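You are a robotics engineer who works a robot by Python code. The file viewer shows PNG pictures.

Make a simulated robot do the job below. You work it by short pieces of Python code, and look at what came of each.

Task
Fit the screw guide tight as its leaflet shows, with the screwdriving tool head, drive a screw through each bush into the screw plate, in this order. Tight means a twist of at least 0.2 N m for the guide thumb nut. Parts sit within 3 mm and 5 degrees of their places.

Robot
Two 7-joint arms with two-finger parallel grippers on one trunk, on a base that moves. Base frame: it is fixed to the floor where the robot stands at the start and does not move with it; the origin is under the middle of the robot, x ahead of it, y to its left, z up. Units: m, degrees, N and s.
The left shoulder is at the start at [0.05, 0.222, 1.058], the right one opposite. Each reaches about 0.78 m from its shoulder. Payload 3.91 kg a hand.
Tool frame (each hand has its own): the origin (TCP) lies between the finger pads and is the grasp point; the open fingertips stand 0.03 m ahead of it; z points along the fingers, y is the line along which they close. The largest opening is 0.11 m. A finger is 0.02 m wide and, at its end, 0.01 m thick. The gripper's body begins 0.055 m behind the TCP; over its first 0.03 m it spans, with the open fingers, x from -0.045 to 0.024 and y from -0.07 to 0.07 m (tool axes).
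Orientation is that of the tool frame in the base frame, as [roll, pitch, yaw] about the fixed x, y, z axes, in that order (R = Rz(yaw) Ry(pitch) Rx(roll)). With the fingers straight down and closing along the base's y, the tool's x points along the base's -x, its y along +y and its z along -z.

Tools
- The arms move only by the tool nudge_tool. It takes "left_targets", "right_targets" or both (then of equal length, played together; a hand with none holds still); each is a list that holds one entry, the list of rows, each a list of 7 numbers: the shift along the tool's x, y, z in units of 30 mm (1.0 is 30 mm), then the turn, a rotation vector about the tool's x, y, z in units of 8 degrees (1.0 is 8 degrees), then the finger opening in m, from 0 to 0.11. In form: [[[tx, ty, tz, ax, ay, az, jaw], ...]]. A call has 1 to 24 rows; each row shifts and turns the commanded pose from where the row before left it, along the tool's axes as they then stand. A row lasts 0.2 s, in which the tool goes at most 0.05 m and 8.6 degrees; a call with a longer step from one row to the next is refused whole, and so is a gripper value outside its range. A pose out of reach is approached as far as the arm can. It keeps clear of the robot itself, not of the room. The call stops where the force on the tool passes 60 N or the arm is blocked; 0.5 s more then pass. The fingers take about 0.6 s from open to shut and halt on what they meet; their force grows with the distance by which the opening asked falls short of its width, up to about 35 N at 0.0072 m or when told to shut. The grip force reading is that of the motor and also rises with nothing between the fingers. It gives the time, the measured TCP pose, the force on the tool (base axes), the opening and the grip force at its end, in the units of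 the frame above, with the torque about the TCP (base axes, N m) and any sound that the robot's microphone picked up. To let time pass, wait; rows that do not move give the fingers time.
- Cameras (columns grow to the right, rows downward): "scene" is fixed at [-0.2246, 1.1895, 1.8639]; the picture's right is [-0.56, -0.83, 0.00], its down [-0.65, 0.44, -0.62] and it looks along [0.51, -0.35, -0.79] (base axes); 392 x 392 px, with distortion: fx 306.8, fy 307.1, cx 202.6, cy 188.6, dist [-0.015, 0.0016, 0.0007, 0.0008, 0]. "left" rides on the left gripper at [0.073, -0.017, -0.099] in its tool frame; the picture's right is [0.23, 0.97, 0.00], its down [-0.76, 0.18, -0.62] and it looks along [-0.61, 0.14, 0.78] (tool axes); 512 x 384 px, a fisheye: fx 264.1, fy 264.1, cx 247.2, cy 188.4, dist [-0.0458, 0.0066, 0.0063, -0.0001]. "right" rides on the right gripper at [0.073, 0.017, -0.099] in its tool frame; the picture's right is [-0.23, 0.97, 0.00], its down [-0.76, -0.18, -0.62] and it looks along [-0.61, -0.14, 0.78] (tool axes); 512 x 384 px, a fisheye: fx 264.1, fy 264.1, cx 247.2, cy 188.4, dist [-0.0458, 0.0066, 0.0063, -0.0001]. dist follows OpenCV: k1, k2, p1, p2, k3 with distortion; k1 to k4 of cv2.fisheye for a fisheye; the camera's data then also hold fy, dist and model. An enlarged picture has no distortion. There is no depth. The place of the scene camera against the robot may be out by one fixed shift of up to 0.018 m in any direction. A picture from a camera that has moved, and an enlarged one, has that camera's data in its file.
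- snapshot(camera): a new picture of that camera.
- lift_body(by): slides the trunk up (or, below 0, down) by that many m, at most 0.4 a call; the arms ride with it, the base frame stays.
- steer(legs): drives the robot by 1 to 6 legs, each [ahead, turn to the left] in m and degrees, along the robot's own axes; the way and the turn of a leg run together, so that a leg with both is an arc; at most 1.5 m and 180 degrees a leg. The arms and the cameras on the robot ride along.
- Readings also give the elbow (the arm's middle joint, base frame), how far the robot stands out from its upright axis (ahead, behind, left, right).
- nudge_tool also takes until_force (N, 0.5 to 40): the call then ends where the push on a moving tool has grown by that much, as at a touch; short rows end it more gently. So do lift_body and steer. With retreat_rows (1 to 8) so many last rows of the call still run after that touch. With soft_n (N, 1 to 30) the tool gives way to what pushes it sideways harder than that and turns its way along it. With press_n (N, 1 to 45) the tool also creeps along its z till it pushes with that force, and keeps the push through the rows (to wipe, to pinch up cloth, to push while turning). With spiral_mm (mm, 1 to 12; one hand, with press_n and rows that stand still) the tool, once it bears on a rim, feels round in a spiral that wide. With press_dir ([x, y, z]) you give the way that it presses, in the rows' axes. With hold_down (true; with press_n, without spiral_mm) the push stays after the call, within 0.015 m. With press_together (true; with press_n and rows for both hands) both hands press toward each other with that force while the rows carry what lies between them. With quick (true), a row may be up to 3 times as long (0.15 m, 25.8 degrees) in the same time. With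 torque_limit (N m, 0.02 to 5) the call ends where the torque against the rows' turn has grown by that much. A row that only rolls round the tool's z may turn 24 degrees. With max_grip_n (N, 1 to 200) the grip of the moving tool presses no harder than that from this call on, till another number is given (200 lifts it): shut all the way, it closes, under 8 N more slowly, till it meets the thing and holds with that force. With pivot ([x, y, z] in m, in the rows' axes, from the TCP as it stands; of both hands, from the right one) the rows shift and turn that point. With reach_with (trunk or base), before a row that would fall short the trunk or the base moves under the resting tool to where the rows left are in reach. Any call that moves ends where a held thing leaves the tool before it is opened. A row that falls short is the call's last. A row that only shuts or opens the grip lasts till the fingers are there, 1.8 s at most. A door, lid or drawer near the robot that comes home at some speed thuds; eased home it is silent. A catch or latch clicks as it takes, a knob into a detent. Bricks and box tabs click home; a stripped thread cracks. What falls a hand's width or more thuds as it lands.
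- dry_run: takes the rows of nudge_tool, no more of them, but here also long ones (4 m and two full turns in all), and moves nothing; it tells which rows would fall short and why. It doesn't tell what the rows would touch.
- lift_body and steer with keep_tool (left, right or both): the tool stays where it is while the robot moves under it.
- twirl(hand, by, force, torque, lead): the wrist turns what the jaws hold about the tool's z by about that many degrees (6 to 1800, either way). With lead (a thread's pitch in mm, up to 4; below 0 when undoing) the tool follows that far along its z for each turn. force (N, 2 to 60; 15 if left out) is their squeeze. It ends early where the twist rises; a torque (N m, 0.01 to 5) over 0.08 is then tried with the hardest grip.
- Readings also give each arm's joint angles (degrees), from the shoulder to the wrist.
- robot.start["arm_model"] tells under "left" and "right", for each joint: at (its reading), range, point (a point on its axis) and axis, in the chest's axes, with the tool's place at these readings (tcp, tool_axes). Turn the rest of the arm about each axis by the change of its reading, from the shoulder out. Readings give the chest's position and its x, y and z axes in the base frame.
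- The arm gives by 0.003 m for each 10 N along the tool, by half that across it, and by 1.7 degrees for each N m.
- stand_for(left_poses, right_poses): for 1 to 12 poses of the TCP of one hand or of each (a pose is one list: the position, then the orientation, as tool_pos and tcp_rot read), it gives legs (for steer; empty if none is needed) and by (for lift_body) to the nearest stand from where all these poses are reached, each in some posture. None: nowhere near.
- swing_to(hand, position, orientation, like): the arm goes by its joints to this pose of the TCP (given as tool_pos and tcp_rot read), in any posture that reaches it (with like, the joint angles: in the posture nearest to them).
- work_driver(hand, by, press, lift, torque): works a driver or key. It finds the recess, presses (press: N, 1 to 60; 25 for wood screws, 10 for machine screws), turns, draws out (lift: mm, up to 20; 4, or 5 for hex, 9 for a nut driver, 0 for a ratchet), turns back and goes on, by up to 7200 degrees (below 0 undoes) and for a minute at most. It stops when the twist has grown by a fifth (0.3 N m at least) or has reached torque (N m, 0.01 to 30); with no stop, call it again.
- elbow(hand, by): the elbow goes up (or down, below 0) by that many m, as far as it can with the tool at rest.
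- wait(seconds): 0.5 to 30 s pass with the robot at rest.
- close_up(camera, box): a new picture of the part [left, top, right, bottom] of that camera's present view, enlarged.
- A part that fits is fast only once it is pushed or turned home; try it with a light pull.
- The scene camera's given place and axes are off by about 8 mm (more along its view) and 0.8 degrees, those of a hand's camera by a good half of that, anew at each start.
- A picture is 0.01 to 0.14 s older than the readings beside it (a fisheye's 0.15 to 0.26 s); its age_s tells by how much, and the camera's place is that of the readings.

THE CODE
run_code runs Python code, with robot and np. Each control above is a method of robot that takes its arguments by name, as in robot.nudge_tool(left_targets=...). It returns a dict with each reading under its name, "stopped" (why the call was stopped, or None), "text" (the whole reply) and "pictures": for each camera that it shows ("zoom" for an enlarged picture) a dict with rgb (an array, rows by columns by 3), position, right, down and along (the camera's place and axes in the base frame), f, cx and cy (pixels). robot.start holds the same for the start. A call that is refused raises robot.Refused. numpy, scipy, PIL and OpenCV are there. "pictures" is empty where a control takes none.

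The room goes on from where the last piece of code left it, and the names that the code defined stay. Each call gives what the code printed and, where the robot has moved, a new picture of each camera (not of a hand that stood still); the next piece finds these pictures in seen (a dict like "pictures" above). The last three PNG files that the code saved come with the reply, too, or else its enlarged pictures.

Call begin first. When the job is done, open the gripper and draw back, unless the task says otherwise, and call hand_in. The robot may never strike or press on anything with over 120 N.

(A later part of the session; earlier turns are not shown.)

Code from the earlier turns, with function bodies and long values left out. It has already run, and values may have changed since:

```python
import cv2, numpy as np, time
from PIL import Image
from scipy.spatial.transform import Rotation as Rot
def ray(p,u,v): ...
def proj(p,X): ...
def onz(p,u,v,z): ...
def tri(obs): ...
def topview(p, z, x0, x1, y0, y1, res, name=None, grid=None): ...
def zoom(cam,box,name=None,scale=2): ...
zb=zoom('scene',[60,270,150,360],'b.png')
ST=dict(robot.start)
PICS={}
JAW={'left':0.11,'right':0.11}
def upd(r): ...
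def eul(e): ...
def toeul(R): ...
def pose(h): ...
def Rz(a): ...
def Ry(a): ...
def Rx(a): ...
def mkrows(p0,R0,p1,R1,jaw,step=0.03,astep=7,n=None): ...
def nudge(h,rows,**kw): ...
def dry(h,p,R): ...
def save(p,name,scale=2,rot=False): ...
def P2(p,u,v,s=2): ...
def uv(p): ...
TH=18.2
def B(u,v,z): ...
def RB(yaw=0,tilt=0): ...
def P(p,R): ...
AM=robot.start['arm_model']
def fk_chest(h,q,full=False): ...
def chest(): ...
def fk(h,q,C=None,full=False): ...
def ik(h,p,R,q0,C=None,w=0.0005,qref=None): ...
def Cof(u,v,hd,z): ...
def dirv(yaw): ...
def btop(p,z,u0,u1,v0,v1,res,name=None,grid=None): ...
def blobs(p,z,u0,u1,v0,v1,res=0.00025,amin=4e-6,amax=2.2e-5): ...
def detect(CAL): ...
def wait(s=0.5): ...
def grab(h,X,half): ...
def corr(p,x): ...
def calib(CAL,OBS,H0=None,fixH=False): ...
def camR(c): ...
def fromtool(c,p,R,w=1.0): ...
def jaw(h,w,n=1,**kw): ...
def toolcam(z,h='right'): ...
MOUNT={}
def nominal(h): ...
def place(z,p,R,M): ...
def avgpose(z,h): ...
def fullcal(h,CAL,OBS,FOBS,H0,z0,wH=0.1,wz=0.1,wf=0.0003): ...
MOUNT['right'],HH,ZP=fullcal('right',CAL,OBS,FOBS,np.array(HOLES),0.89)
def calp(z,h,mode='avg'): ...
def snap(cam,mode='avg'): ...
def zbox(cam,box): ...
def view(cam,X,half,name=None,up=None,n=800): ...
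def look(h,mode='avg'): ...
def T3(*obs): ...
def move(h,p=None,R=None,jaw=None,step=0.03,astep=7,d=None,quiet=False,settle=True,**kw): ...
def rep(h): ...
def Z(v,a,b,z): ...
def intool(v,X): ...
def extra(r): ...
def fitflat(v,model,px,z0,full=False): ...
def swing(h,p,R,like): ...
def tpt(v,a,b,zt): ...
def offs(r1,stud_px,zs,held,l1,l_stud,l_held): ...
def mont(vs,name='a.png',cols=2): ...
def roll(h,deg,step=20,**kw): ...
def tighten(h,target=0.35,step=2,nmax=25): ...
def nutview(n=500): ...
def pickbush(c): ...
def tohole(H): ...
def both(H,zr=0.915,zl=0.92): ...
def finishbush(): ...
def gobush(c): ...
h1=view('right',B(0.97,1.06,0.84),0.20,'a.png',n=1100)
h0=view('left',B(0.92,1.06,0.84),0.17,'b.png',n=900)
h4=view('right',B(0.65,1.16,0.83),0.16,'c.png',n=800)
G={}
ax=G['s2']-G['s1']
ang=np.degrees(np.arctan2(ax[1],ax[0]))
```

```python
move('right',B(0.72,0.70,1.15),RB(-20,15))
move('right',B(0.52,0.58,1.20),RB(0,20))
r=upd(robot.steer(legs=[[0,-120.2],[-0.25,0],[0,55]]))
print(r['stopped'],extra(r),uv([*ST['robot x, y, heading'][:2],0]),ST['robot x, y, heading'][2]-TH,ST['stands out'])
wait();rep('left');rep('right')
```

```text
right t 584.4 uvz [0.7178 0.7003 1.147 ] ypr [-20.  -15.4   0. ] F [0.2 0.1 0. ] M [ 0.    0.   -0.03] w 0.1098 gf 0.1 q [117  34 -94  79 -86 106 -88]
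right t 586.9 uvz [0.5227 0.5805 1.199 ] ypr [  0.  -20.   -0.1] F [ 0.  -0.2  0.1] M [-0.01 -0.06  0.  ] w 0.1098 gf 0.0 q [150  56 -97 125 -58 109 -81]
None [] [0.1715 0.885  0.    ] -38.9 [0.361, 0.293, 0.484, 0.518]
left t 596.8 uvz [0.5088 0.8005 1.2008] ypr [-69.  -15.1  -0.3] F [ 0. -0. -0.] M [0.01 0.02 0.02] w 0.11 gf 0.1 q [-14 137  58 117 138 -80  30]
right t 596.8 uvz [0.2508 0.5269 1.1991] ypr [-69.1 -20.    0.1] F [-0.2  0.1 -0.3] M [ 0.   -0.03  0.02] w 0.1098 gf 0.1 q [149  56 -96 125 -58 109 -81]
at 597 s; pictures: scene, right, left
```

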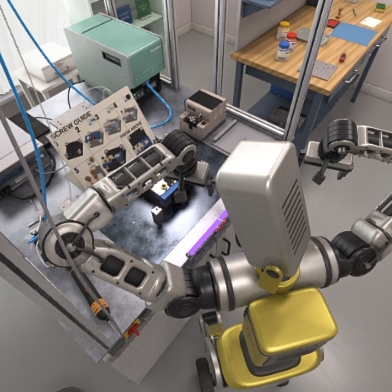

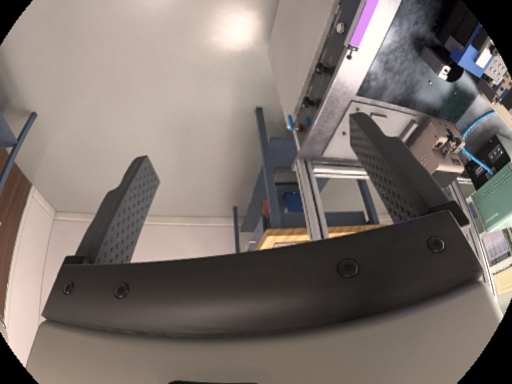

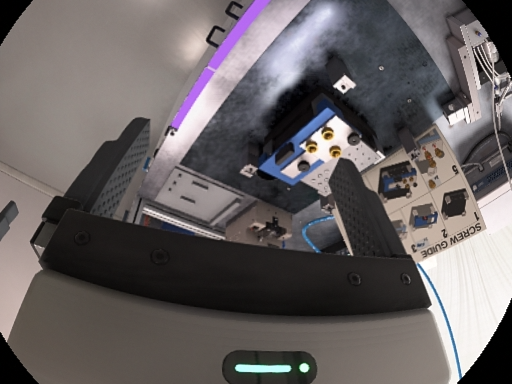

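```python
print(uv(ST['left_elbow']),uv(ST['chest position']),uv(ST['right_elbow']))
for p,R in [(B(0.50,0.52,1.25),RB(45,60)),(B(0.48,0.50,1.25),RB(30,60)),(B(0.45,0.48,1.2),RB(30,70))]: print(dry('right',p,R))
```

```text
[0.5188 1.1305 1.3509] [0.1727 0.8831 1.132 ] [-0.0019  0.4366  1.2895]
right hand would fall short: row 13, 14, 15 (row 13: joint 7 at its end (1 is at the shoulder); short by 0.016 m and 8.0 degrees; another posture of the arm reaches the last pose; with reach_with the robot looks for a place from which the rows are in reach)
right hand would fall short: row 13, 14 (row 13: joint 7 at its end (1 is at the shoulder); short by 0.014 m and 6.0 degrees; another posture of the arm reaches the last pose; with reach_with the robot looks for a place from which the rows are in reach)
right hand would fall short: row 12, 13, 14 (row 12: joint 7 at its end (1 is at the shoulder); short by 0.006 m and 3.0 degrees; another posture of the arm reaches the last pose; with reach_with the robot looks for a place from which the rows are in reach)
at 597 s; pictures: scene
```

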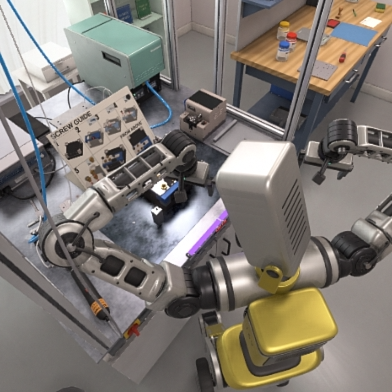

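```python
print(Z(h4,193,378,0.80),Z(h4,113,366,0.80),Z(h0,143,445,0.80),Z(h0,173,412,0.80))
def iks(h,p,R,C=None,n=12,seed=0):
    rng=np.random.default_rng(seed);rg=np.array(AM[h]['range']);out=[]
    for i in range(n):
        q0=rg[:,0]+(rg[:,1]-rg[:,0])*(0.15+0.7*rng.random(7))
        q,e,a=ik(h,p,R,q0,C,qref=rg.mean(1),w=0.001)
        if e<0.002 and a<0.5 and not any(np.abs(q-o).max()<12 for o in out): out.append(q)
    for q in out: print(q.round(0),'elbow',uv(fk(h,q,C,True)[2][3]).round(3))
    return out
o=iks('right',B(0.50,0.52,1.25),RB(45,65))
print();o=iks('right',B(0.60,0.60,1.0),RB(30,50))
```

```text
[0.5474 1.1947 0.8   ] [0.5084 1.1959 0.8   ] [0.9539 1.1985 0.8   ] [0.9813 1.1952 0.8   ]
[106.  44. -76.  85. -40.  64. 141.] elbow [0.12  0.392 1.201]
[-37. 144.  46.  85.  11.  56. 107.] elbow [0.094 0.451 1.323]
[ 147.   33. -142.   85. -161.  -57.  -79.] elbow [0.098 0.465 1.339]
[ 76.  20. -18.  85.  96. -96. -22.] elbow [0.231 0.431 1.084]

[ 125.   11. -142.   94.   27.   13.   94.] elbow [0.241 0.489 1.288]
[  59.   17.  -49.   94. -112.   70.  169.] elbow [0.224 0.463 0.993]
[ 56.  15. -45.  94.  65. -73. -12.] elbow [0.227 0.473 0.982]
at 597 s; pictures: none, as the robot has not moved
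```

```python
r=upd(robot.elbow(hand='left',by=0.04));print(extra(r),uv(ST['left_elbow']));rep('left')
swing('right',B(0.36,0.50,1.25),RB(20,65),[76,20,-18,85,96,-96,-22])
move('right',B(0.50,0.50,1.25),RB(45,65))
snap('right');save(PICS['right'],'a.png',2,True)
```

```text
[] [0.4659 1.1377 1.3832]
left t 597.7 uvz [0.509  0.8005 1.2009] ypr [-69.  -15.2  -0.3] F [ 0. -0. -0.] M [-0.01 -0.03  0.01] w 0.11 gf 0.1 q [ -1 146  40 117 150 -72  18]
[]
right t 605.0 uvz [0.3609 0.5001 1.2505] ypr [ 20.  -64.8  -0.1] F [-0.  -0.2  0.3] M [0.   0.   0.03] w 0.1098 gf 0.1 q [ -7 111  38 118 148 -43 -26]
right t 607.0 uvz [0.4982 0.4993 1.2482] ypr [ 45.  -65.   -0.1] F [ 0.2 -0.1  0.1] M [-0.01  0.01 -0.02] w 0.1098 gf 0.0 q [-54 136  73  81 165 -60 -58]
at 607 s; pictures: scene, right, a.png
```

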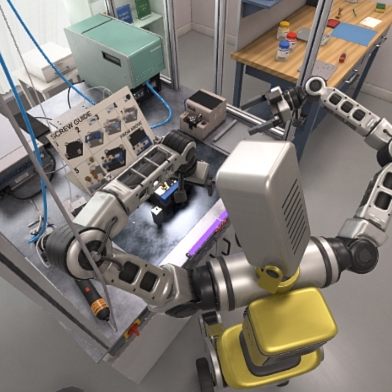

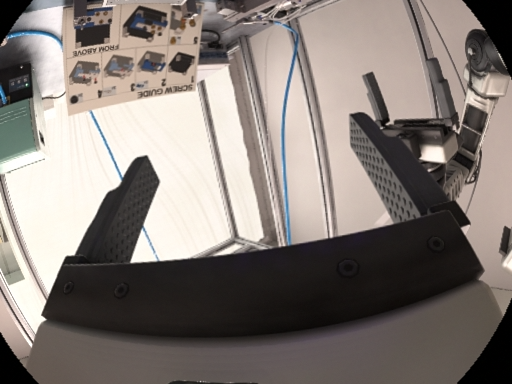

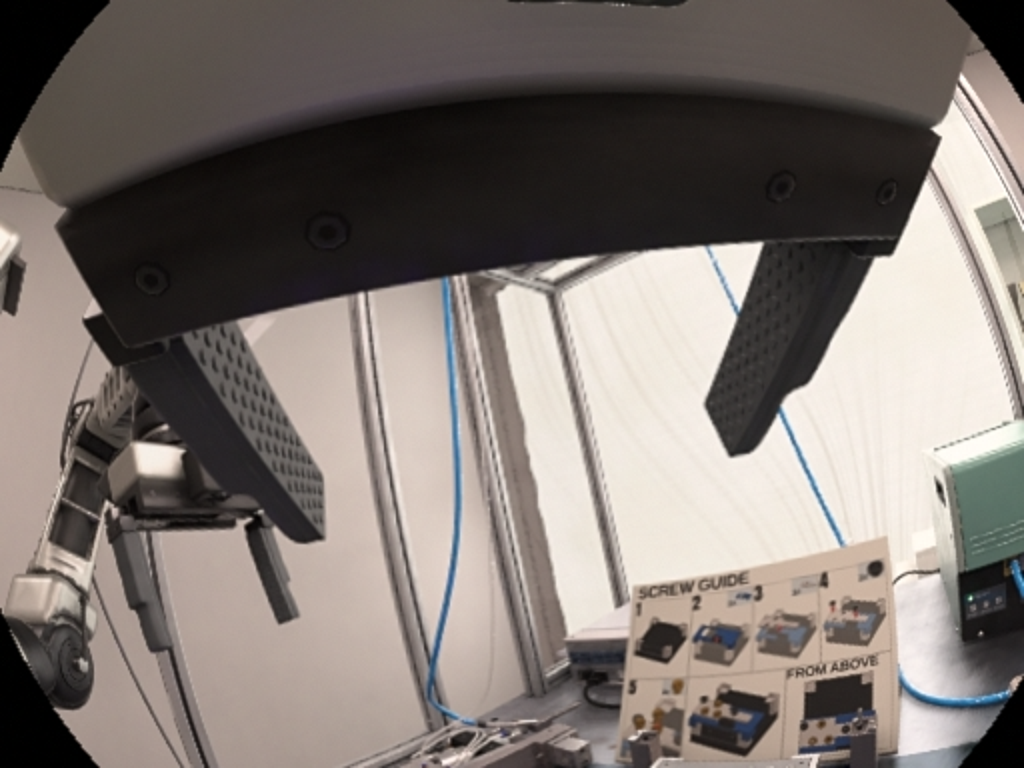

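```python
def onv(p,a,b,v):
    o,d=ray(p,a,b);o=uv(o);d=uv(d);return o+d*(v-o[1])/d[1]
print('roof corner',onv(PICS['right'],236,239,1.195))
r=upd(robot.steer(legs=[[0,-51],[0.155,0],[0,52]]))
print(r['stopped'],extra(r),uv([*ST['robot x, y, heading'][:2],0]),ST['robot x, y, heading'][2]-TH,ST['stands out'])
wait();rep('left');rep('right');print(uv(ST['left_elbow']),uv(ST['right_elbow']))
```

```text
roof corner [1.6462 1.195  1.8399]
None [] [0.1685 0.7368 0.    ] -38.3 [0.565, 0.293, 0.449, 0.484]
left t 613.6 uvz [0.5106 0.6599 1.2002] ypr [-68.2 -15.2  -0.1] F [ 0.1 -0.3 -0.3] M [ 0.03 -0.02 -0.05] w 0.11 gf 0.1 q [ -1 146  40 117 150 -71  18]
right t 613.6 uvz [0.5027 0.3588 1.2493] ypr [ 45.7 -65.1   0.1] F [-0.1  0.1 -0. ] M [-0.   -0.01  0.01] w 0.1098 gf 0.1 q [-55 136  73  81 165 -60 -57]
[0.457  0.9934 1.3839] [0.1036 0.2655 1.2602]
at 614 s; pictures: scene, right, left
```

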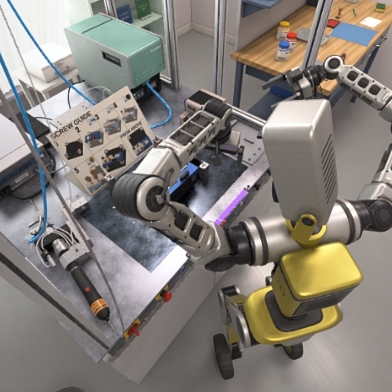

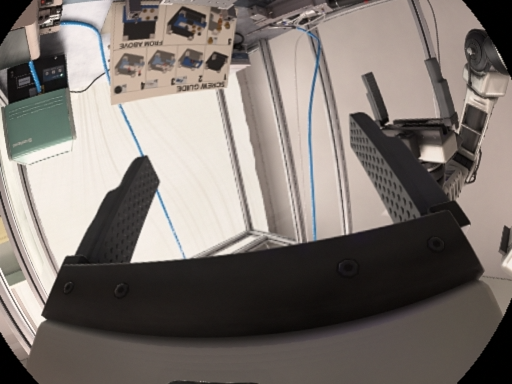

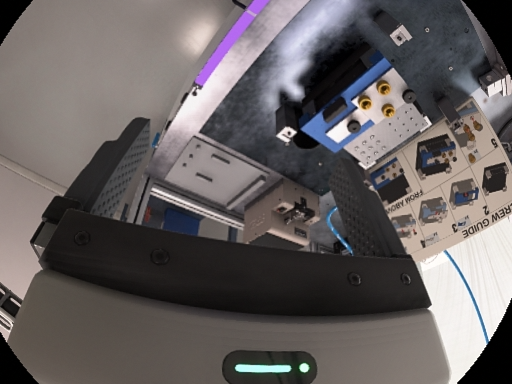

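```python
def grab(h,X,half):
    z0=robot.snapshot(camera=h)['pictures'][h];PICS[h]=z0
    z=view(h,X,half)['z'];z['tool']=pose(h);z['hand']=h
    return z
T=B(0.85,0.675,0.889);CL=[]
for yaw,hh,tilt,back in [(-60,0.15,0,0.04),(-90,0.11,0,0.02),(-110,0.13,-15,0.0),(-70,0.10,-22,-0.03),(-35,0.10,15,0.07),(0,0.11,0,0.02),(35,0.12,0,0.02),(10,0.16,-15,0.0)]:
    r=move('left',T-back*dirv(yaw)+[0,0,hh],RB(yaw,tilt));print('   elbow',uv(ST['left_elbow']))
    CL.append(grab('left',T,0.07))
def detect2(CAL,H,z,box):
    OBS=[];ims=[]
    for k,c in enumerate(CAL):
        b,im=blobs(c,z,*box)
        best=None
        for du in np.arange(-0.010,0.0101,0.001):
            for dv in np.arange(-0.010,0.0101,0.001):
                D=np.linalg.norm(b[:,None]-(H+[du,dv])[None],axis=2);s=np.minimum(D.min(1),0.004).sum()
                if best is None or s<best[0]: best=(s,D)
        D=best[1]
        for i in range(len(b)):
            j=D[i].argmin()
            if D[i,j]<0.004:
                OBS.append((k,j,proj(c,B(*b[i],z))[0]))
                cv2.circle(im,(int((box[3]-b[i][1])/0.00025),int((box[1]-b[i][0])/0.00025)),16,(0,255,0),2)
        ims.append(cv2.resize(im,None,fx=0.4,fy=0.4,interpolation=cv2.INTER_AREA))
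    mont(ims,'a.png',3);return OBS
HL=HH[[9,10,11,12,13,14,15,16,17,20,21,22]]
OL=detect2(CL,HL,ZP,(0.81,0.91,0.53,0.74));print(len(OL))
```

```text
left t 617.3 uvz [0.8301 0.7101 1.038 ] ypr [-60.1   0.1  -0.2] F [-0.1  0.   0.2] M [-0.02 -0.    0.01] w 0.11 gf 0.1 q [-53 140  37  63 127 -81 -15]
   elbow [0.6168 0.9039 1.263 ]
left t 619.3 uvz [0.8501 0.6936 1.0006] ypr [-89.6   0.1  -0. ] F [-0.2  0.1  0.2] M [ 0.02 -0.01  0.  ] w 0.11 gf 0.2 q [-63 143  42  55 125 -80 -46]
   elbow [0.6306 0.8755 1.2296]
left t 620.7 uvz [0.8484 0.6834 1.0108] ypr [-102.5    9.1    0.6] F [-0.1 -0.5 -0. ] M [0.   0.01 0.  ] w 0.11 gf 0.0 q [-67 147  49  51 115 -87 -55]
  miss 0.0119
   elbow [0.6317 0.8507 1.224 ]
left t 621.8 uvz [0.848  0.6836 1.0116] ypr [-101.9    9.4    1. ] F [-0.1  0.2  0. ] M [-0.02 -0.02  0.  ] w 0.11 gf 0.1 q [-66 147  49  51 114 -87 -54]
  miss 0.0449
   elbow [0.6276 0.8507 1.2226]
left t 625.0 uvz [0.7929 0.7142 0.988 ] ypr [-35.1 -14.9  -0.2] F [ 0.1 -0.5  0.2] M [ 0.03  0.02 -0.01] w 0.11 gf 0.1 q [-49 124  40  94 104 -63  30]
   elbow [0.6091 0.9843 1.2365]
left t 627.1 uvz [0.8288 0.6762 1.0003] ypr [ 0.1 -0.1  0.3] F [ 0.2 -0.1 -0.1] M [ 0.02 -0.02  0.  ] w 0.11 gf 0.0 q [-62 143  43  60 124 -79  48]
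   elbow [0.6293 0.8799 1.2367]
left t 628.9 uvz [0.8335 0.6642 1.0066] ypr [35.  -0.2 -0.2] F [ 0.3  0.2 -0. ] M [ 0.01 -0.01  0.04] w 0.11 gf 0.1 q [-61 147  40  56 129 -78  81]
   elbow [0.6278 0.8609 1.2418]
left t 630.3 uvz [0.8399 0.6686 1.0246] ypr [24.9  6.2  0.6] F [-0.1  0.1 -0.3] M [ 0.02  0.   -0.04] w 0.11 gf 0.0 q [-66 147  48  45 129 -88  66]
  miss 0.0272
   elbow [0.6329 0.8526 1.2252]
88
at 630 s; pictures: scene, left, a.png
```

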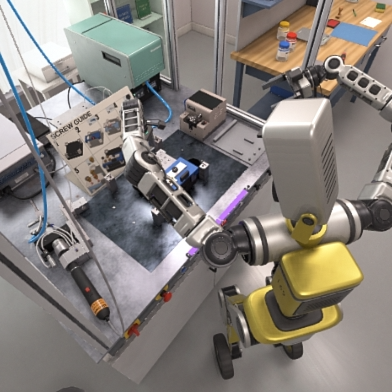

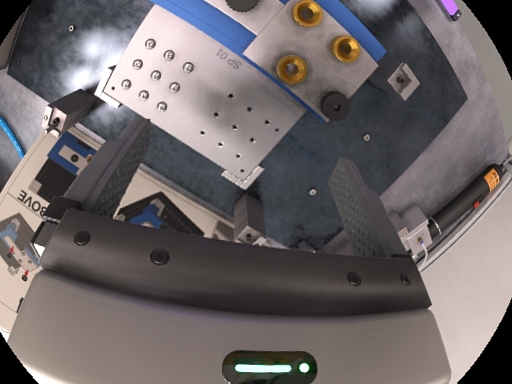

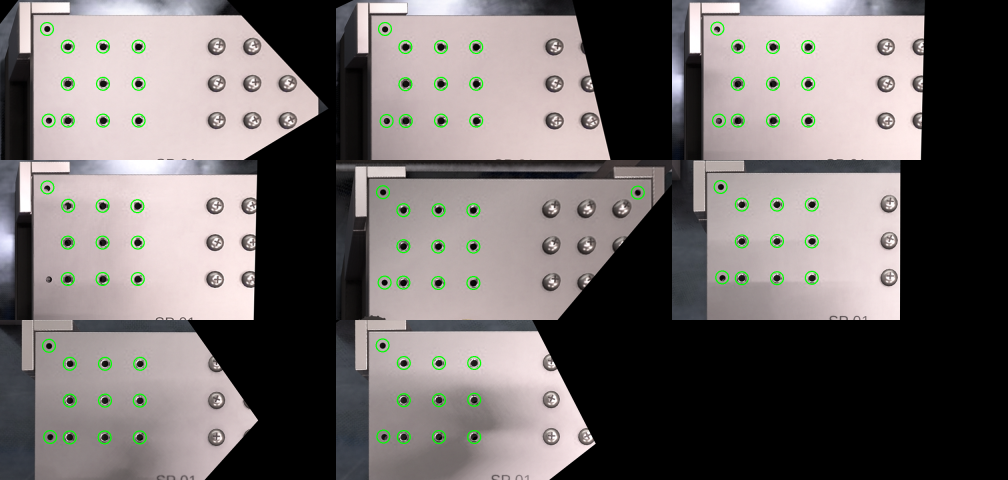

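```python
def extra(r): return [l for l in r['text'].split('\n') if not any(l.startswith(s) for s in('t:','left_','left joints','right_','right joints','trunk t','robot x','stands','chest','at '))]
def move(h,p=None,R=None,jaw=None,step=0.03,astep=7,d=None,quiet=False,settle=True,**kw):
    p0,R0=pose(h)
    p=p0 if p is None else np.array(p,float)
    if d is not None: p=p+B(*d)
    R=R0 if R is None else R
    jaw=JAW[h] if jaw is None else jaw
    rows=mkrows(p0,R0,p,R,jaw,step,astep)
    for i in range(0,len(rows),24):
        r=nudge(h,rows[i:i+24],**kw);ex=extra(r)
        if r['stopped'] or ex: print('NOTE',[e[:220] for e in ex],'F',uv(r[h+'_force']).round(1),'pos',uv(r[h+'_tool_pos']));break
    if settle: wait(0.5)
    if not quiet: rep(h)
    e=np.linalg.norm(pose(h)[0]-p)
    if e>0.006 and not r['stopped']: print('  miss %.4f'%e)
    return r
ML,H2,z2=fullcal('left',CL,OL,[],HL,ZP,wH=1/0.001,wz=1/0.0005);print((H2-HL)*1000)
ims=[];FTL={}
snap('left')
for s in(-1,1):
    c=proj(toolcam(PICS['left'],'left'),[0,s*0.055,0.025])[0]
    z=zoom('left',[c[0]-40,c[1]-40,c[0]+40,c[1]+40]);FTL[s]=z;im=z['rgb'].copy()
    for xx in(-0.0098,0.0098):
        q=proj(place(z,np.zeros(3),np.eye(3),ML),[xx,s*0.0556,0.03])[0];cv2.drawMarker(im,(int(q[0]),int(q[1])),(0,255,0),0,9,1)
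    ims.append(im)
mont(ims)
```

```text
shift [0.8354 1.0609 1.7977] [0.8057 0.9605 1.5375] rot [-0.062  -0.2459 -0.0393] z 0.8887190271421397 0.0004776847485123065 a,b [0.009 0.001] rms 0.3861173430649036
[]
[[-0.1 -0.1 -0.2]
 [-0.6  0.4 -0.1]
 [ 0.3 -0.2  0.1]
 [-0.6 -0.1  0.1]
 [ 0.6  0.6  0.7]
 [ 0.   0.  -0. ]
 [-0.   0.2  0.2]
 [-0.2 -0.3 -0.5]]
[[ 0.1224 -0.28  ]
 [ 0.1231 -0.2538]
 [ 0.0763 -0.2623]
 [ 0.1411 -0.2792]
 [ 0.1006 -0.2508]
 [ 0.1173 -0.1628]
 [ 0.1165 -0.2047]
 [ 0.1014 -0.1977]
 [ 0.1106 -0.2511]
 [-0.012  -0.3444]
 [ 0.1557 -0.3302]
 [ 0.3622 -0.6649]]
at 630 s; pictures: a.png
```

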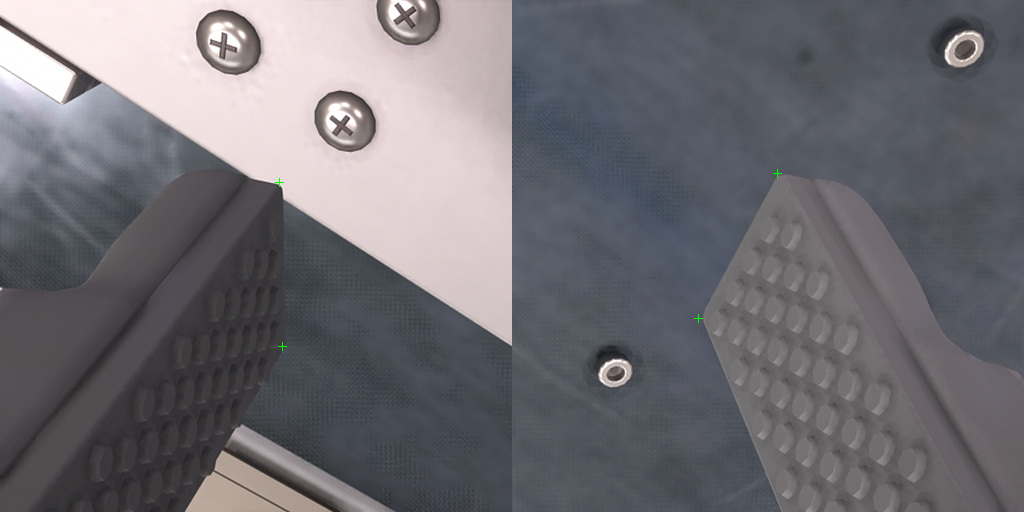

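```python
MOUNT['left']=ML
print('pick');o=iks('left',B(0.868,1.02,0.835),RB(-11,0))
print('pick15');o=iks('left',B(0.868,1.02,0.835),RB(-11,20))
def Rup(psi,phi=0):
    # head upright, tool x up, hand pointing along bench yaw psi, dipped by phi
    return Rz(TH+psi)@Ry(phi)@np.array([[0,0,1.],[0,-1,0],[1,0,0]])
print(np.linalg.det(Rup(0)))
for psi in(-90,-60,-30):
    print('final',psi);o=iks('left',B(0.80,0.73,1.22),Rup(psi))
```

```text
pick
[ 66.  27.  83.  50. -62. -90. -49.] elbow [0.629 0.859 1.035]
[ 59.  29.  71.  50. -47. -96. -44.] elbow [0.62  0.874 1.01 ]
[ 30.  55.   9.  50.  39. -98. -10.] elbow [0.58  1.013 1.   ]
[ 31.  65. -14.  50.  61. -90.  -4.] elbow [0.58  1.04  1.033]
[ 87.  30. 114.  50.  77.  71. 129.] elbow [0.645 0.859 1.113]
pick15
[ 40.  24.  64.  73. -14. -95. -43.] elbow [0.572 0.88  0.936]
[ 62.  18.  87.  73. -44. -84. -63.] elbow [0.611 0.818 1.007]
[-55. 130. -30.  73.  29.  24. 126.] elbow [0.62  0.966 1.226]
[  11.   45.   35.   73. -147.   89.  169.] elbow [0.526 1.02  0.938]
[ 27.  31.  51.  73.   7. -96. -29.] elbow [0.548 0.939 0.92 ]
[  15.   89.  -39.   73.  -87.   47. -169.] elbow [0.547 1.104 1.124]
[  4.  52.  28.  73.  45. -83.  -4.] elbow [0.521 1.054 0.962]
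[ 13.  89. -37.  73.  93. -47.  11.] elbow [0.547 1.104 1.124]
[105.  32. 130.  73.  82.  44. 102.] elbow [0.642 0.868 1.187]
0.9999999999999998
final -90
[ 47.  75. -18.  84. -35.  58. -56.] elbow [0.584 1.06  1.09 ]
[ 43.  55.   8.  84. 117. -73. 138.] elbow [0.601 0.996 1.025]
final -60
[ 30. 100. -20. 110. -41.   8. -37.] elbow [0.525 1.117 1.183]
[  8.  78.  18. 110. -86.  29.  -6.] elbow [0.55  1.096 1.084]
final -30
[  32.   59.    2.  125. -152.   63.   38.] elbow [0.583 1.024 1.017]
[  47.   83.  -26.  125.   25.  -52. -116.] elbow [0.566 1.086 1.117]
[  -6.   99.   20.  125. -159.   47.   81.] elbow [0.549 1.098 1.183]
[  3. 131.  -7. 125.   1. -40. -49.] elbow [0.496 1.053 1.33 ]
at 630 s; pictures: none, as the robot has not moved
```

```python
move('left',B(0.74,0.76,1.13),RB(0,15))
o=iks('left',B(0.76,0.82,1.13),RB(0,20),n=8)
print(ik('left',B(0.76,0.82,1.13),RB(0,20),[60,60,10,80,90,-80,0]))
```

```text
left t 632.5 uvz [0.7408 0.76   1.1327] ypr [ -0.2 -14.9   0.2] F [ 0.  -0.3 -0.2] M [ 0.02 -0.01 -0.02] w 0.11 gf 0.2 q [-27 122  43  99 106 -91  67]
[ 106.   75.  -73.  103.   82. -112.   62.] elbow [0.595 1.046 1.16 ]
[ 144.  -20.  118.  103. -128.  -61.  -30.] elbow [0.433 0.706 1.353]
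[  90.  -16.   53.  103.  -82. -112.  -43.] elbow [0.536 0.65  1.138]
[  -3.  130.    8.  103.  -66.   73. -124.] elbow [0.509 1.041 1.321]
(array([ 106.0248,   74.543 ,  -73.1678,  102.9073,   82.3943, -112.    ,   61.535 ]), np.float64(2.129713533502e-06), np.float64(0.00045469699880145917))
at 632 s; pictures: scene, left
```

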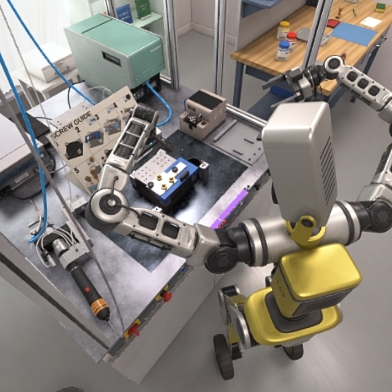

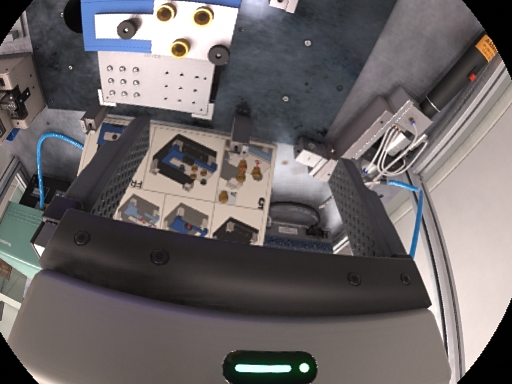

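```python
def sim(h,poses,q=None,n=6,C=None):
    q=np.array(ST[h+'_joint angles'],float) if q is None else np.array(q,float)
    p0,R0=fk(h,q,C)
    for p,R in poses:
        rv=Rot.from_matrix(R0.T@R).as_rotvec();mv=0;me=0
        for i in range(1,n+1):
            q,e,a=ik(h,p0+(p-p0)*i/n,R0@Rot.from_rotvec(rv*i/n).as_matrix(),q,C,w=0.002)
            el=uv(fk(h,q,C,True)[2][3]);mv=max(mv,el[1]);me=max(me,e)
        print(q.round(0),'elbow',el.round(3),'max v %.3f err %.4f'%(mv,me));p0,R0=p,R
    return q
sim('left',[(B(0.84,0.95,1.05),RB(-11,0)),(B(0.868,1.02,1.0),RB(-11,0)),(B(0.868,1.02,0.835),RB(-11,0))])
move('left',B(0.83,0.92,1.06),RB(-11,5));print(uv(ST['left_elbow']))
```

```text
[-33. 108.  36.  67. 103. -96.  15.] elbow [0.575 1.059 1.203] max v 1.064 err 0.0000
[-42. 106.  34.  53. 105. -90.   0.] elbow [0.582 1.057 1.186] max v 1.062 err 0.0000
[-63. 119.   0.  52. 151. -55. -13.] elbow [0.617 1.    1.175] max v 1.059 err 0.0033
left t 634.8 uvz [0.8295 0.9205 1.0561] ypr [-10.6  -5.2  -0.4] F [0.4 0.1 0. ] M [-0.01  0.03  0.01] w 0.11 gf 0.2 q [-29 105  36  77 100 -94  24]
[0.5663 1.0694 1.1971]
at 635 s; pictures: scene, left
```

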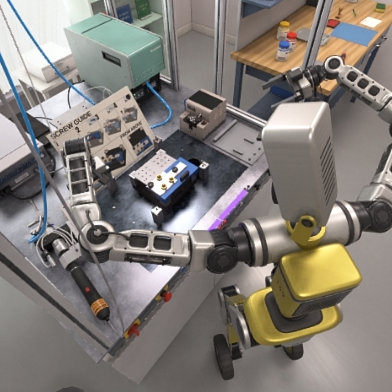

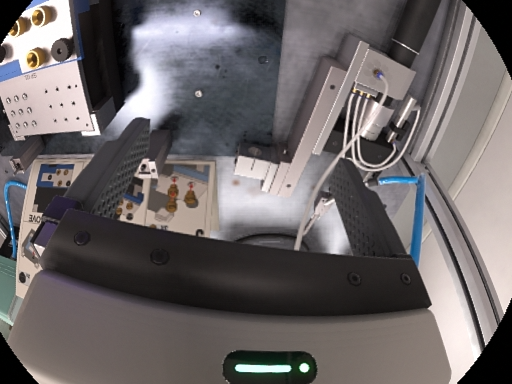

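```python
snap('left');k1=view('left',B(0.90,1.06,0.84),0.14,'a.png',n=1000,up=B(1,0,0.3))
move('left',B(0.88,1.03,1.0),RB(-11,0),step=0.02,until_force=6);print(uv(ST['left_elbow']))
snap('left');k2=view('left',B(0.90,1.06,0.84),0.14,'b.png',n=1000,up=B(1,0,0.3))
```

```text
left t 641.2 uvz [0.8809 1.0266 1.0022] ypr [-11.2   0.1  -0.1] F [-0.2 -0.1  0.4] M [ 0.02 -0.02  0.01] w 0.11 gf 0.1 q [-47 110  34  46 110 -89  -4]
[0.5922 1.0413 1.1925]
at 641 s; pictures: scene, left, a.png, b.png
```

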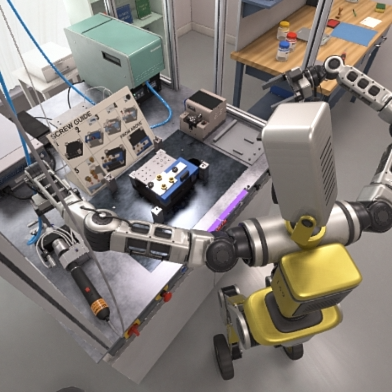

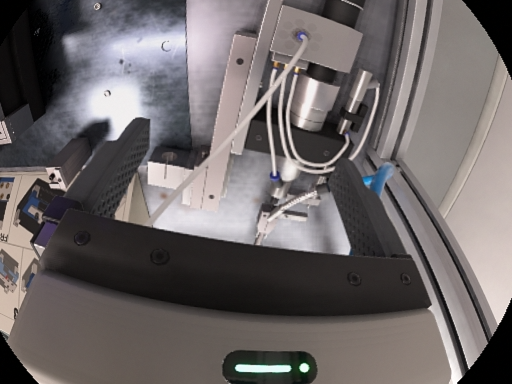

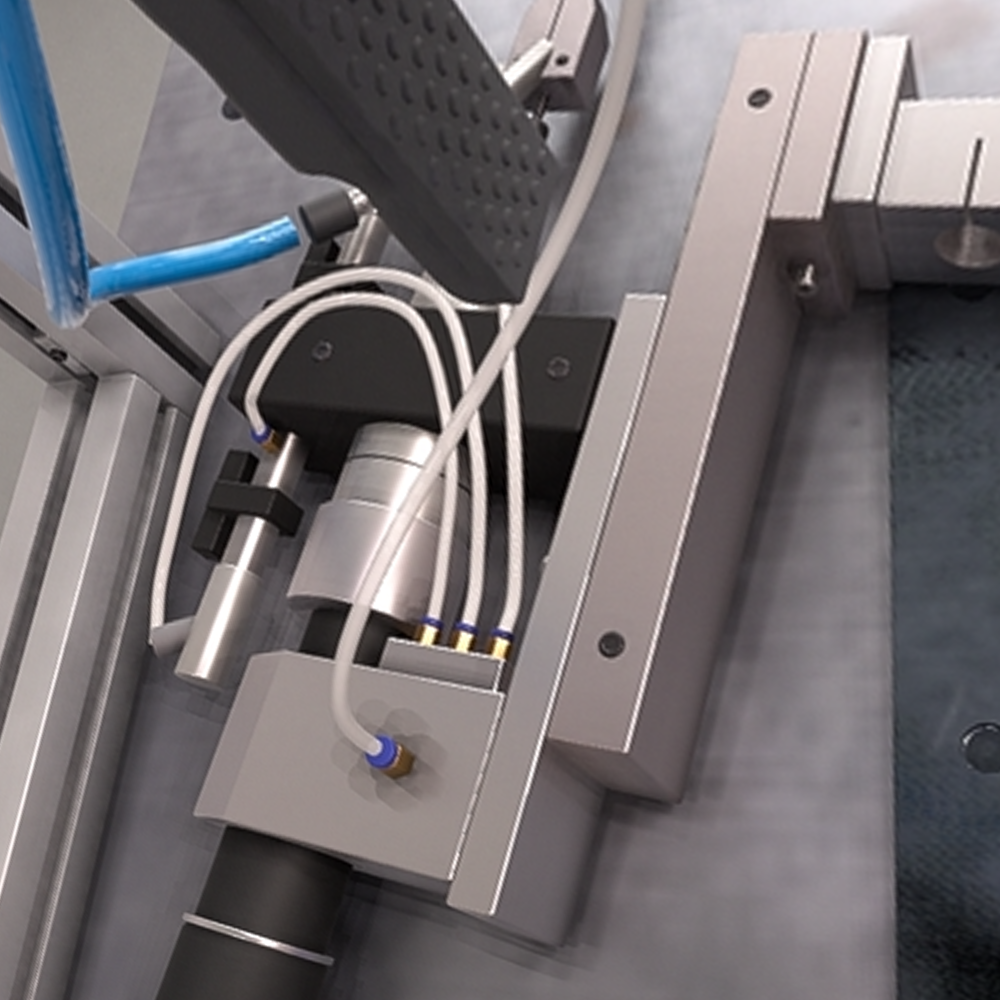

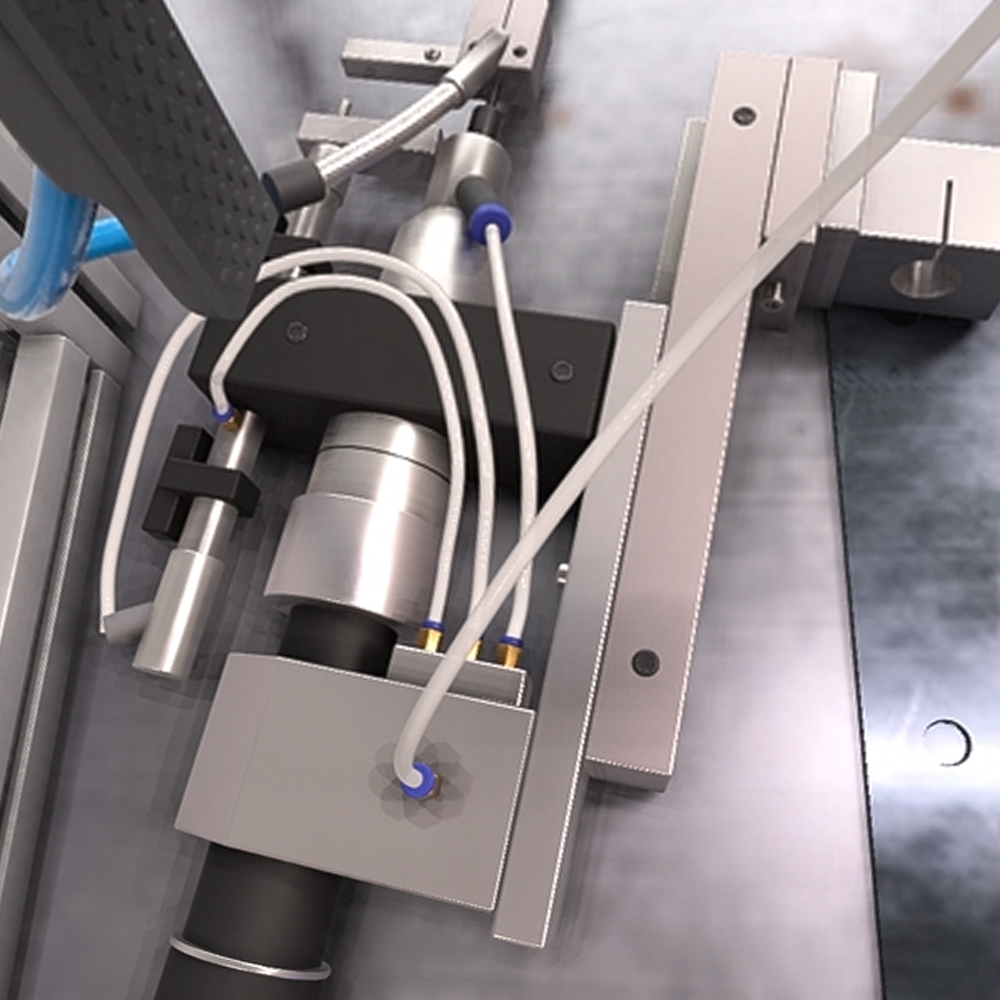

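```python
G={}
for n,a,b in [('s1',(611,643),(646,662)),('s2',(760,97),(743,115)),('bar_ro',(628,752),(669,775)),('bar_fi',(745,32),(721,52)),('pl_ri',(446,908),(493,938)),('pl_ro',(491,915),(543,947)),('pl_fi',(625,294),(623,301)),('pl_fo',(667,295),(667,306)),
('cl_rr',(453,878),(492,908)),('cl_fr',(503,692),(533,711)),('cl_rl',(194,815),(175,828)),('cl_fl',(252,655),(229,655)),('bs1',(558,367),(562,370)),('bs2',(322,350),(296,331)),('blk_fr',(615,319),(615,322)),('fit',(383,750),(416,779)),('valve',(382,641),(391,646)),('bar_bot',(680,800),(667,793))]:
    G[n],e=T3((k1,*a),(k2,*b))
ax=G['s2']-G['s1'];ANG=np.degrees(np.arctan2(ax[1],ax[0]));print(ANG)
TIP0=np.array([1.1771,1.044,0.8255])
def hd(X): return Rz(-ANG)@(X-TIP0)
for n in G: print(n,G[n],hd(G[n]).round(4))
def htop(p,z,a0,a1,l0,l1,res,name):
    As=np.arange(a1,a0,-res);Ls=np.arange(l1,l0,-res);Lg,Ag=np.meshgrid(Ls,As)
    X=(Rz(TH)@((Rz(ANG)@np.stack([Ag.ravel(),Lg.ravel(),np.full(Ag.size,z-TIP0[2])])).T+TIP0).T).T
    q=proj(p,X).astype(np.float32);im=cv2.remap(np.ascontiguousarray(p['rgb']),q[:,0].reshape(Ag.shape),q[:,1].reshape(Ag.shape),cv2.INTER_CUBIC)
    for gx in np.arange(np.ceil(a0/.02)*.02,a1,.02):
        r=int(round((a1-gx)/res));cv2.putText(im,'%.2f'%gx,(2,r+4),0,0.4,(255,0,0),1)
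        for gy in np.arange(np.ceil(l0/.02)*.02,l1,.02):
            c=int(round((l1-gy)/res));cv2.drawMarker(im,(c,r),(0,255,0),0,5,1);cv2.putText(im,'%.2f'%gy,(c-14,12),0,0.4,(255,0,0),1)
    Image.fromarray(im).save(name)
htop(k2['z'],0.8505,-0.42,-0.08,-0.19,0.10,0.0003,'a.png')
```

```text
-10.70079498103404
s1 [0.8527 1.0203 0.851 ] [-0.3143 -0.0835  0.0255]
s2 [1.021  0.9885 0.849 ] [-0.1431 -0.0835  0.0235]
bar_ro [0.8261 1.015  0.8478] [-0.3395 -0.0936  0.0223]
bar_fi [1.0473 0.9939 0.8484] [-0.1183 -0.0734  0.0229]
pl_ri [0.7879 1.0565 0.8495] [-0.3848 -0.06    0.024 ]
pl_ro [0.7867 1.0447 0.85  ] [-0.3838 -0.0718  0.0245]
pl_fi [0.9578 1.0252 0.8483] [-0.212  -0.0592  0.0228]
pl_fo [0.9556 1.0127 0.8486] [-0.2119 -0.0719  0.0231]
cl_rr [0.7947 1.057  0.8474] [-0.3781 -0.0583  0.0219]
cl_fr [0.8405 1.0482 0.8501] [-0.3315 -0.0584  0.0246]
cl_rl [0.8103 1.1433 0.8356] [-0.3789  0.0295  0.0101]
cl_fl [0.8564 1.1342 0.8363] [-0.3319  0.0291  0.0108]
bs1 [0.9348 1.0423 0.8504] [-0.2378 -0.0466  0.0249]
bs2 [0.9504 1.1213 0.8495] [-0.2371  0.0339  0.024 ]
blk_fr [0.9507 1.0276 0.8479] [-0.2195 -0.0581  0.0224]
fit [0.8228 1.0747 0.8592] [-0.3539 -0.0356  0.0337]
valve [0.8567 1.0865 0.8465] [-0.3227 -0.0178  0.021 ]
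bar_bot [0.8251 1.0138 0.8035] [-0.3403 -0.0951 -0.022 ]
at 641 s; pictures: a.png
```

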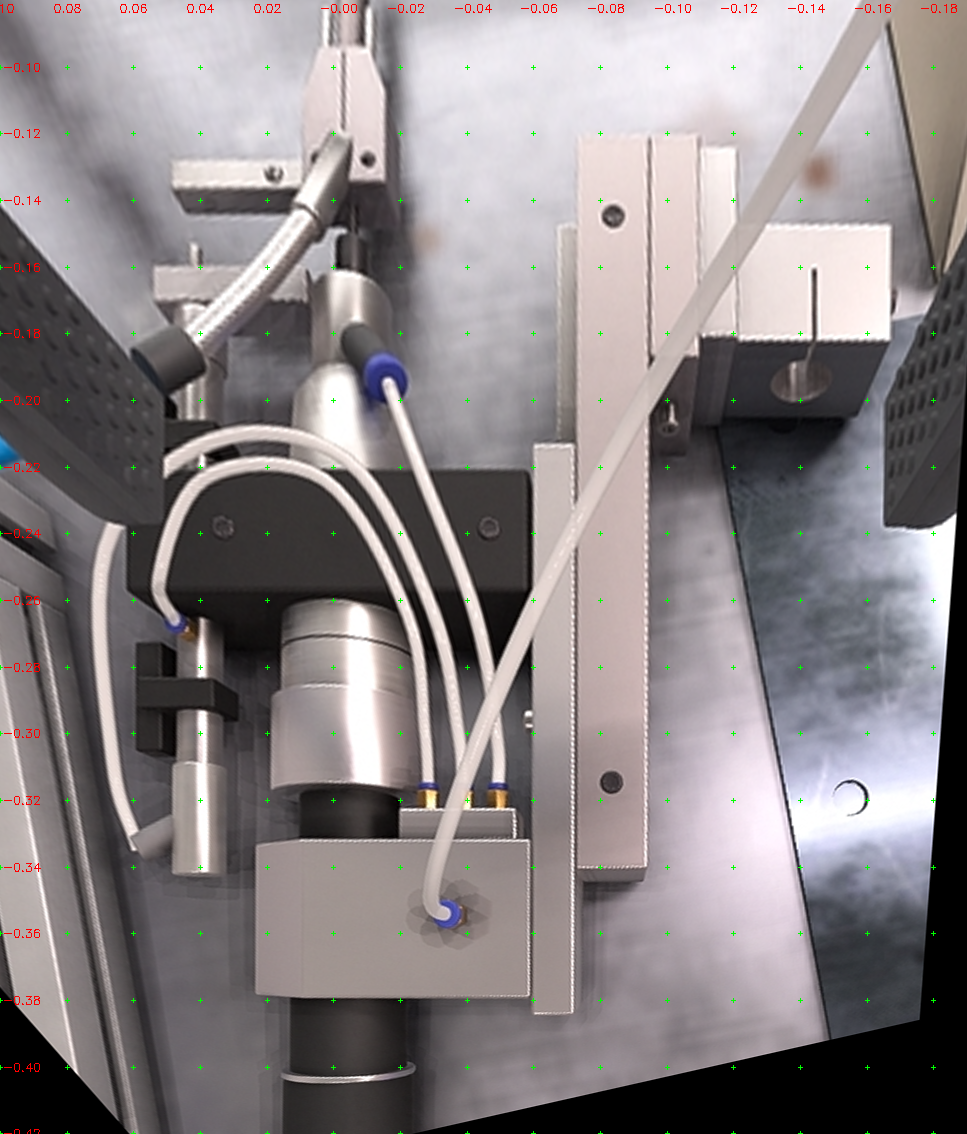

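```python
def HP(a,l,z): 
    q=Rz(ANG)@np.array([a,l,0.])+TIP0;return B(q[0],q[1],z)
RG=RB(ANG,0)
print(dry('left',HP(-0.298,-0.077,0.836),RG))
move('left',HP(-0.298,-0.077,0.92),RG,jaw=0.044,step=0.015,until_force=5);print(uv(ST['left_elbow']))
snap('left','tool');k3=view('left',HP(-0.298,-0.077,0.85),0.06,'a.png',n=700,up=B(1,0,0.3))
```

```text
every row is in reach
left t 645.7 uvz [0.8701 1.0263 0.9184] ypr [-10.6  -0.1  -0. ] F [-0.4 -0.2 -0. ] M [-0.02 -0.   -0.03] w 0.0444 gf 0.1 q [-54 105  32  54 111 -77  -1]
[0.5879 1.0568 1.1663]
at 646 s; pictures: scene, left, a.png
```

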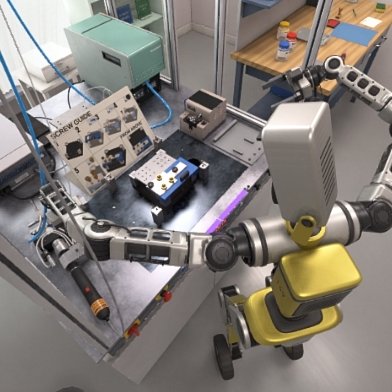

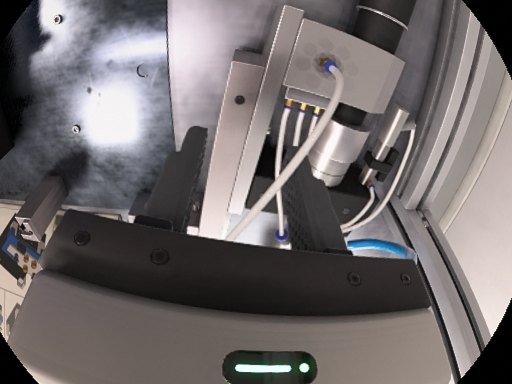

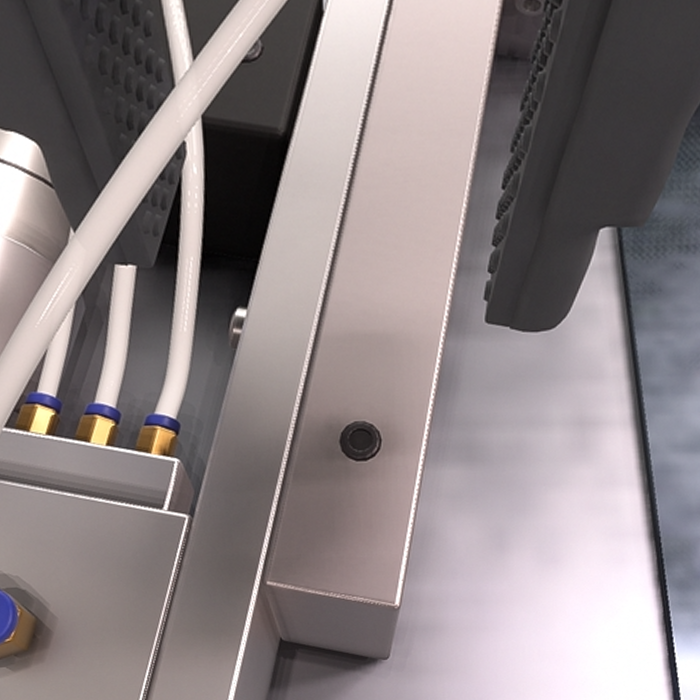

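```python
print(hd(Z(k3,361,440,0.8505)),hd(Z(k3,399,606,0.8505)),hd(Z(k3,189,517,0.8505)),hd(uv(k3['tool'][0])))
r=move('left',HP(-0.298,-0.077,0.838),RG,step=0.005,until_force=4);print(uv(ST['left_elbow']))
snap('left','tool');k3=view('left',HP(-0.298,-0.07,0.84),0.06,'a.png',n=700,up=B(1,0,0.3))
```

```text
[-0.314  -0.0819  0.025 ] [-0.3395 -0.0926  0.025 ] [-0.3318 -0.0573  0.025 ] [-0.2984 -0.0744  0.0929]
NOTE ["stopped in row 10 (left hand): the force on the tool changed by as much as was asked; the commanded pose now lies on the row's line, as far along as the tool got"] F [-1.1  0.1  0.5] pos [0.8682 1.024  0.8781]
left t 648.9 uvz [0.8682 1.0241 0.8782] ypr [-10.6  -0.1  -0. ] F [-0.3  0.1  0. ] M [0.   0.01 0.02] w 0.0444 gf 0.0 q [-58 109  22  53 122 -68  -3]
[0.5962 1.0425 1.1646]
at 649 s; pictures: scene, left, a.png
```

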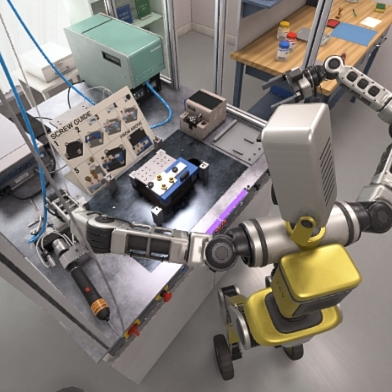

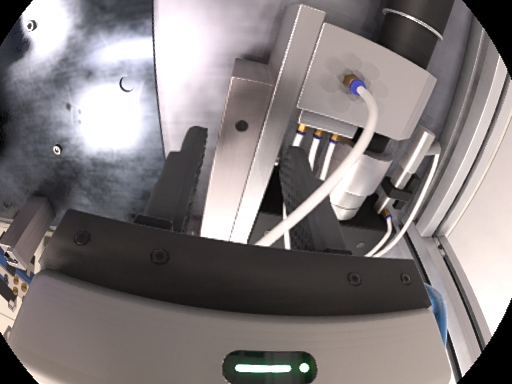

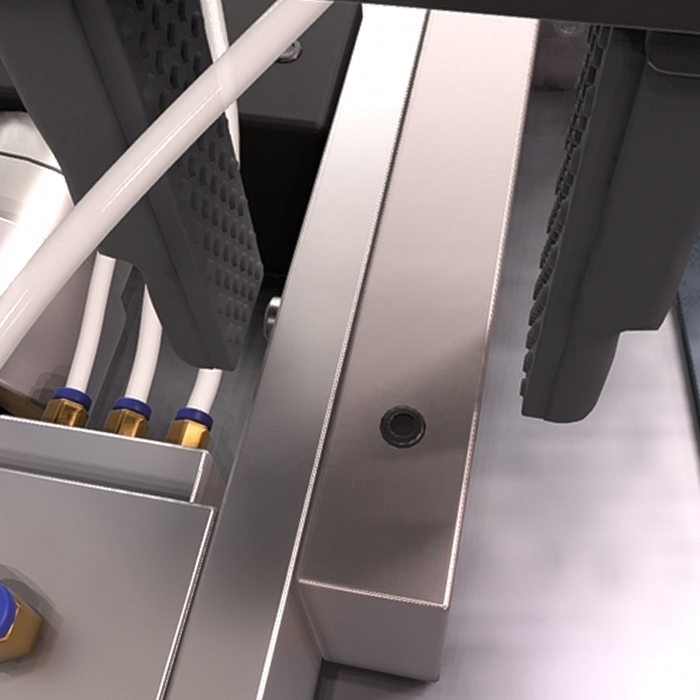

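```python
def ft(h,n=3):
    Fs=[];Ms=[]
    for i in range(n):
        r=wait(0.5);Fs.append(r.get(h+'_mean force',r[h+'_force']));Ms.append(r[h+'_moment'])
    return np.mean(Fs,0),np.mean(Ms,0)
def inhead(V): return Rz(-ANG)@uv(V)
r=nudge('left',[[0,0,0,0,0,0,JAW['left']]]*6,press_n=7);print(extra(r));rep('left')
Fm,Mm=ft('left',5);print(inhead(Fm),inhead(Mm),'contact l',inhead(Mm)[0]/Fm[2],'a',-inhead(Mm)[1]/Fm[2]);rep('left')
move('left',d=[0,0,0.03],step=0.01)
```

```text
[]
left t 650.9 uvz [0.8682 1.0238 0.8779] ypr [-10.7   0.    0.4] F [-2.2  0.4  6.2] M [ 0.21 -0.01  0.13] w 0.0444 gf 0.1 q [-58 109  22  52 122 -68  -3]
[-2.9545  0.0057  6.302 ] [0.173  0.0115 0.09  ] contact l 0.02744896177665821 a -0.0018283200191700636
left t 653.5 uvz [0.8682 1.0238 0.8779] ypr [-10.8   0.1   0.3] F [-2.8  0.5  5.9] M [0.16 0.   0.09] w 0.0444 gf 0.0 q [-58 109  22  52 122 -68  -3]
left t 655.2 uvz [0.8695 1.023  0.9041] ypr [-10.8   0.2   0.3] F [-0.2  0.3 -0.4] M [0.02 0.02 0.01] w 0.0444 gf 0.0 q [-52 108  21  54 119 -72  -2]
at 655 s; pictures: scene, left
```

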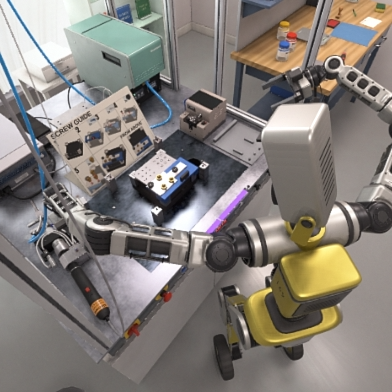

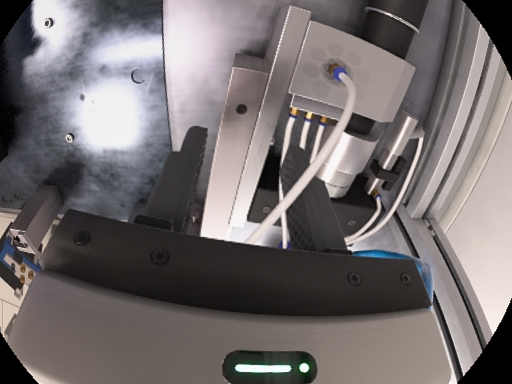

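```python
sim('left',[(HP(-0.36,-0.0215,0.92),RG),(HP(-0.36,-0.0215,0.837),RG)])
move('left',d=[0,0,0.03],step=0.01,quiet=True)
move('left',HP(-0.34,-0.04,0.93),RG,jaw=0.11,step=0.012,until_force=5);print(uv(ST['left_elbow']))
```

```text
[-25.  82.  34.  65.  80. -95.  -2.] elbow [0.532 1.114 1.091] max v 1.114 err 0.0000
[-16.  82.   7.  61.  88. -79.  -3.] elbow [0.537 1.109 1.084] max v 1.114 err 0.0000
left t 660.2 uvz [0.8357 1.0674 0.9287] ypr [-10.8  -0.3   0.1] F [-0.1 -0.1 -0.1] M [0.03 0.01 0.04] w 0.1098 gf 0.1 q [-17  90  15  63  91 -88   0]
[0.5474 1.1062 1.1256]
at 660 s; pictures: scene, left
```

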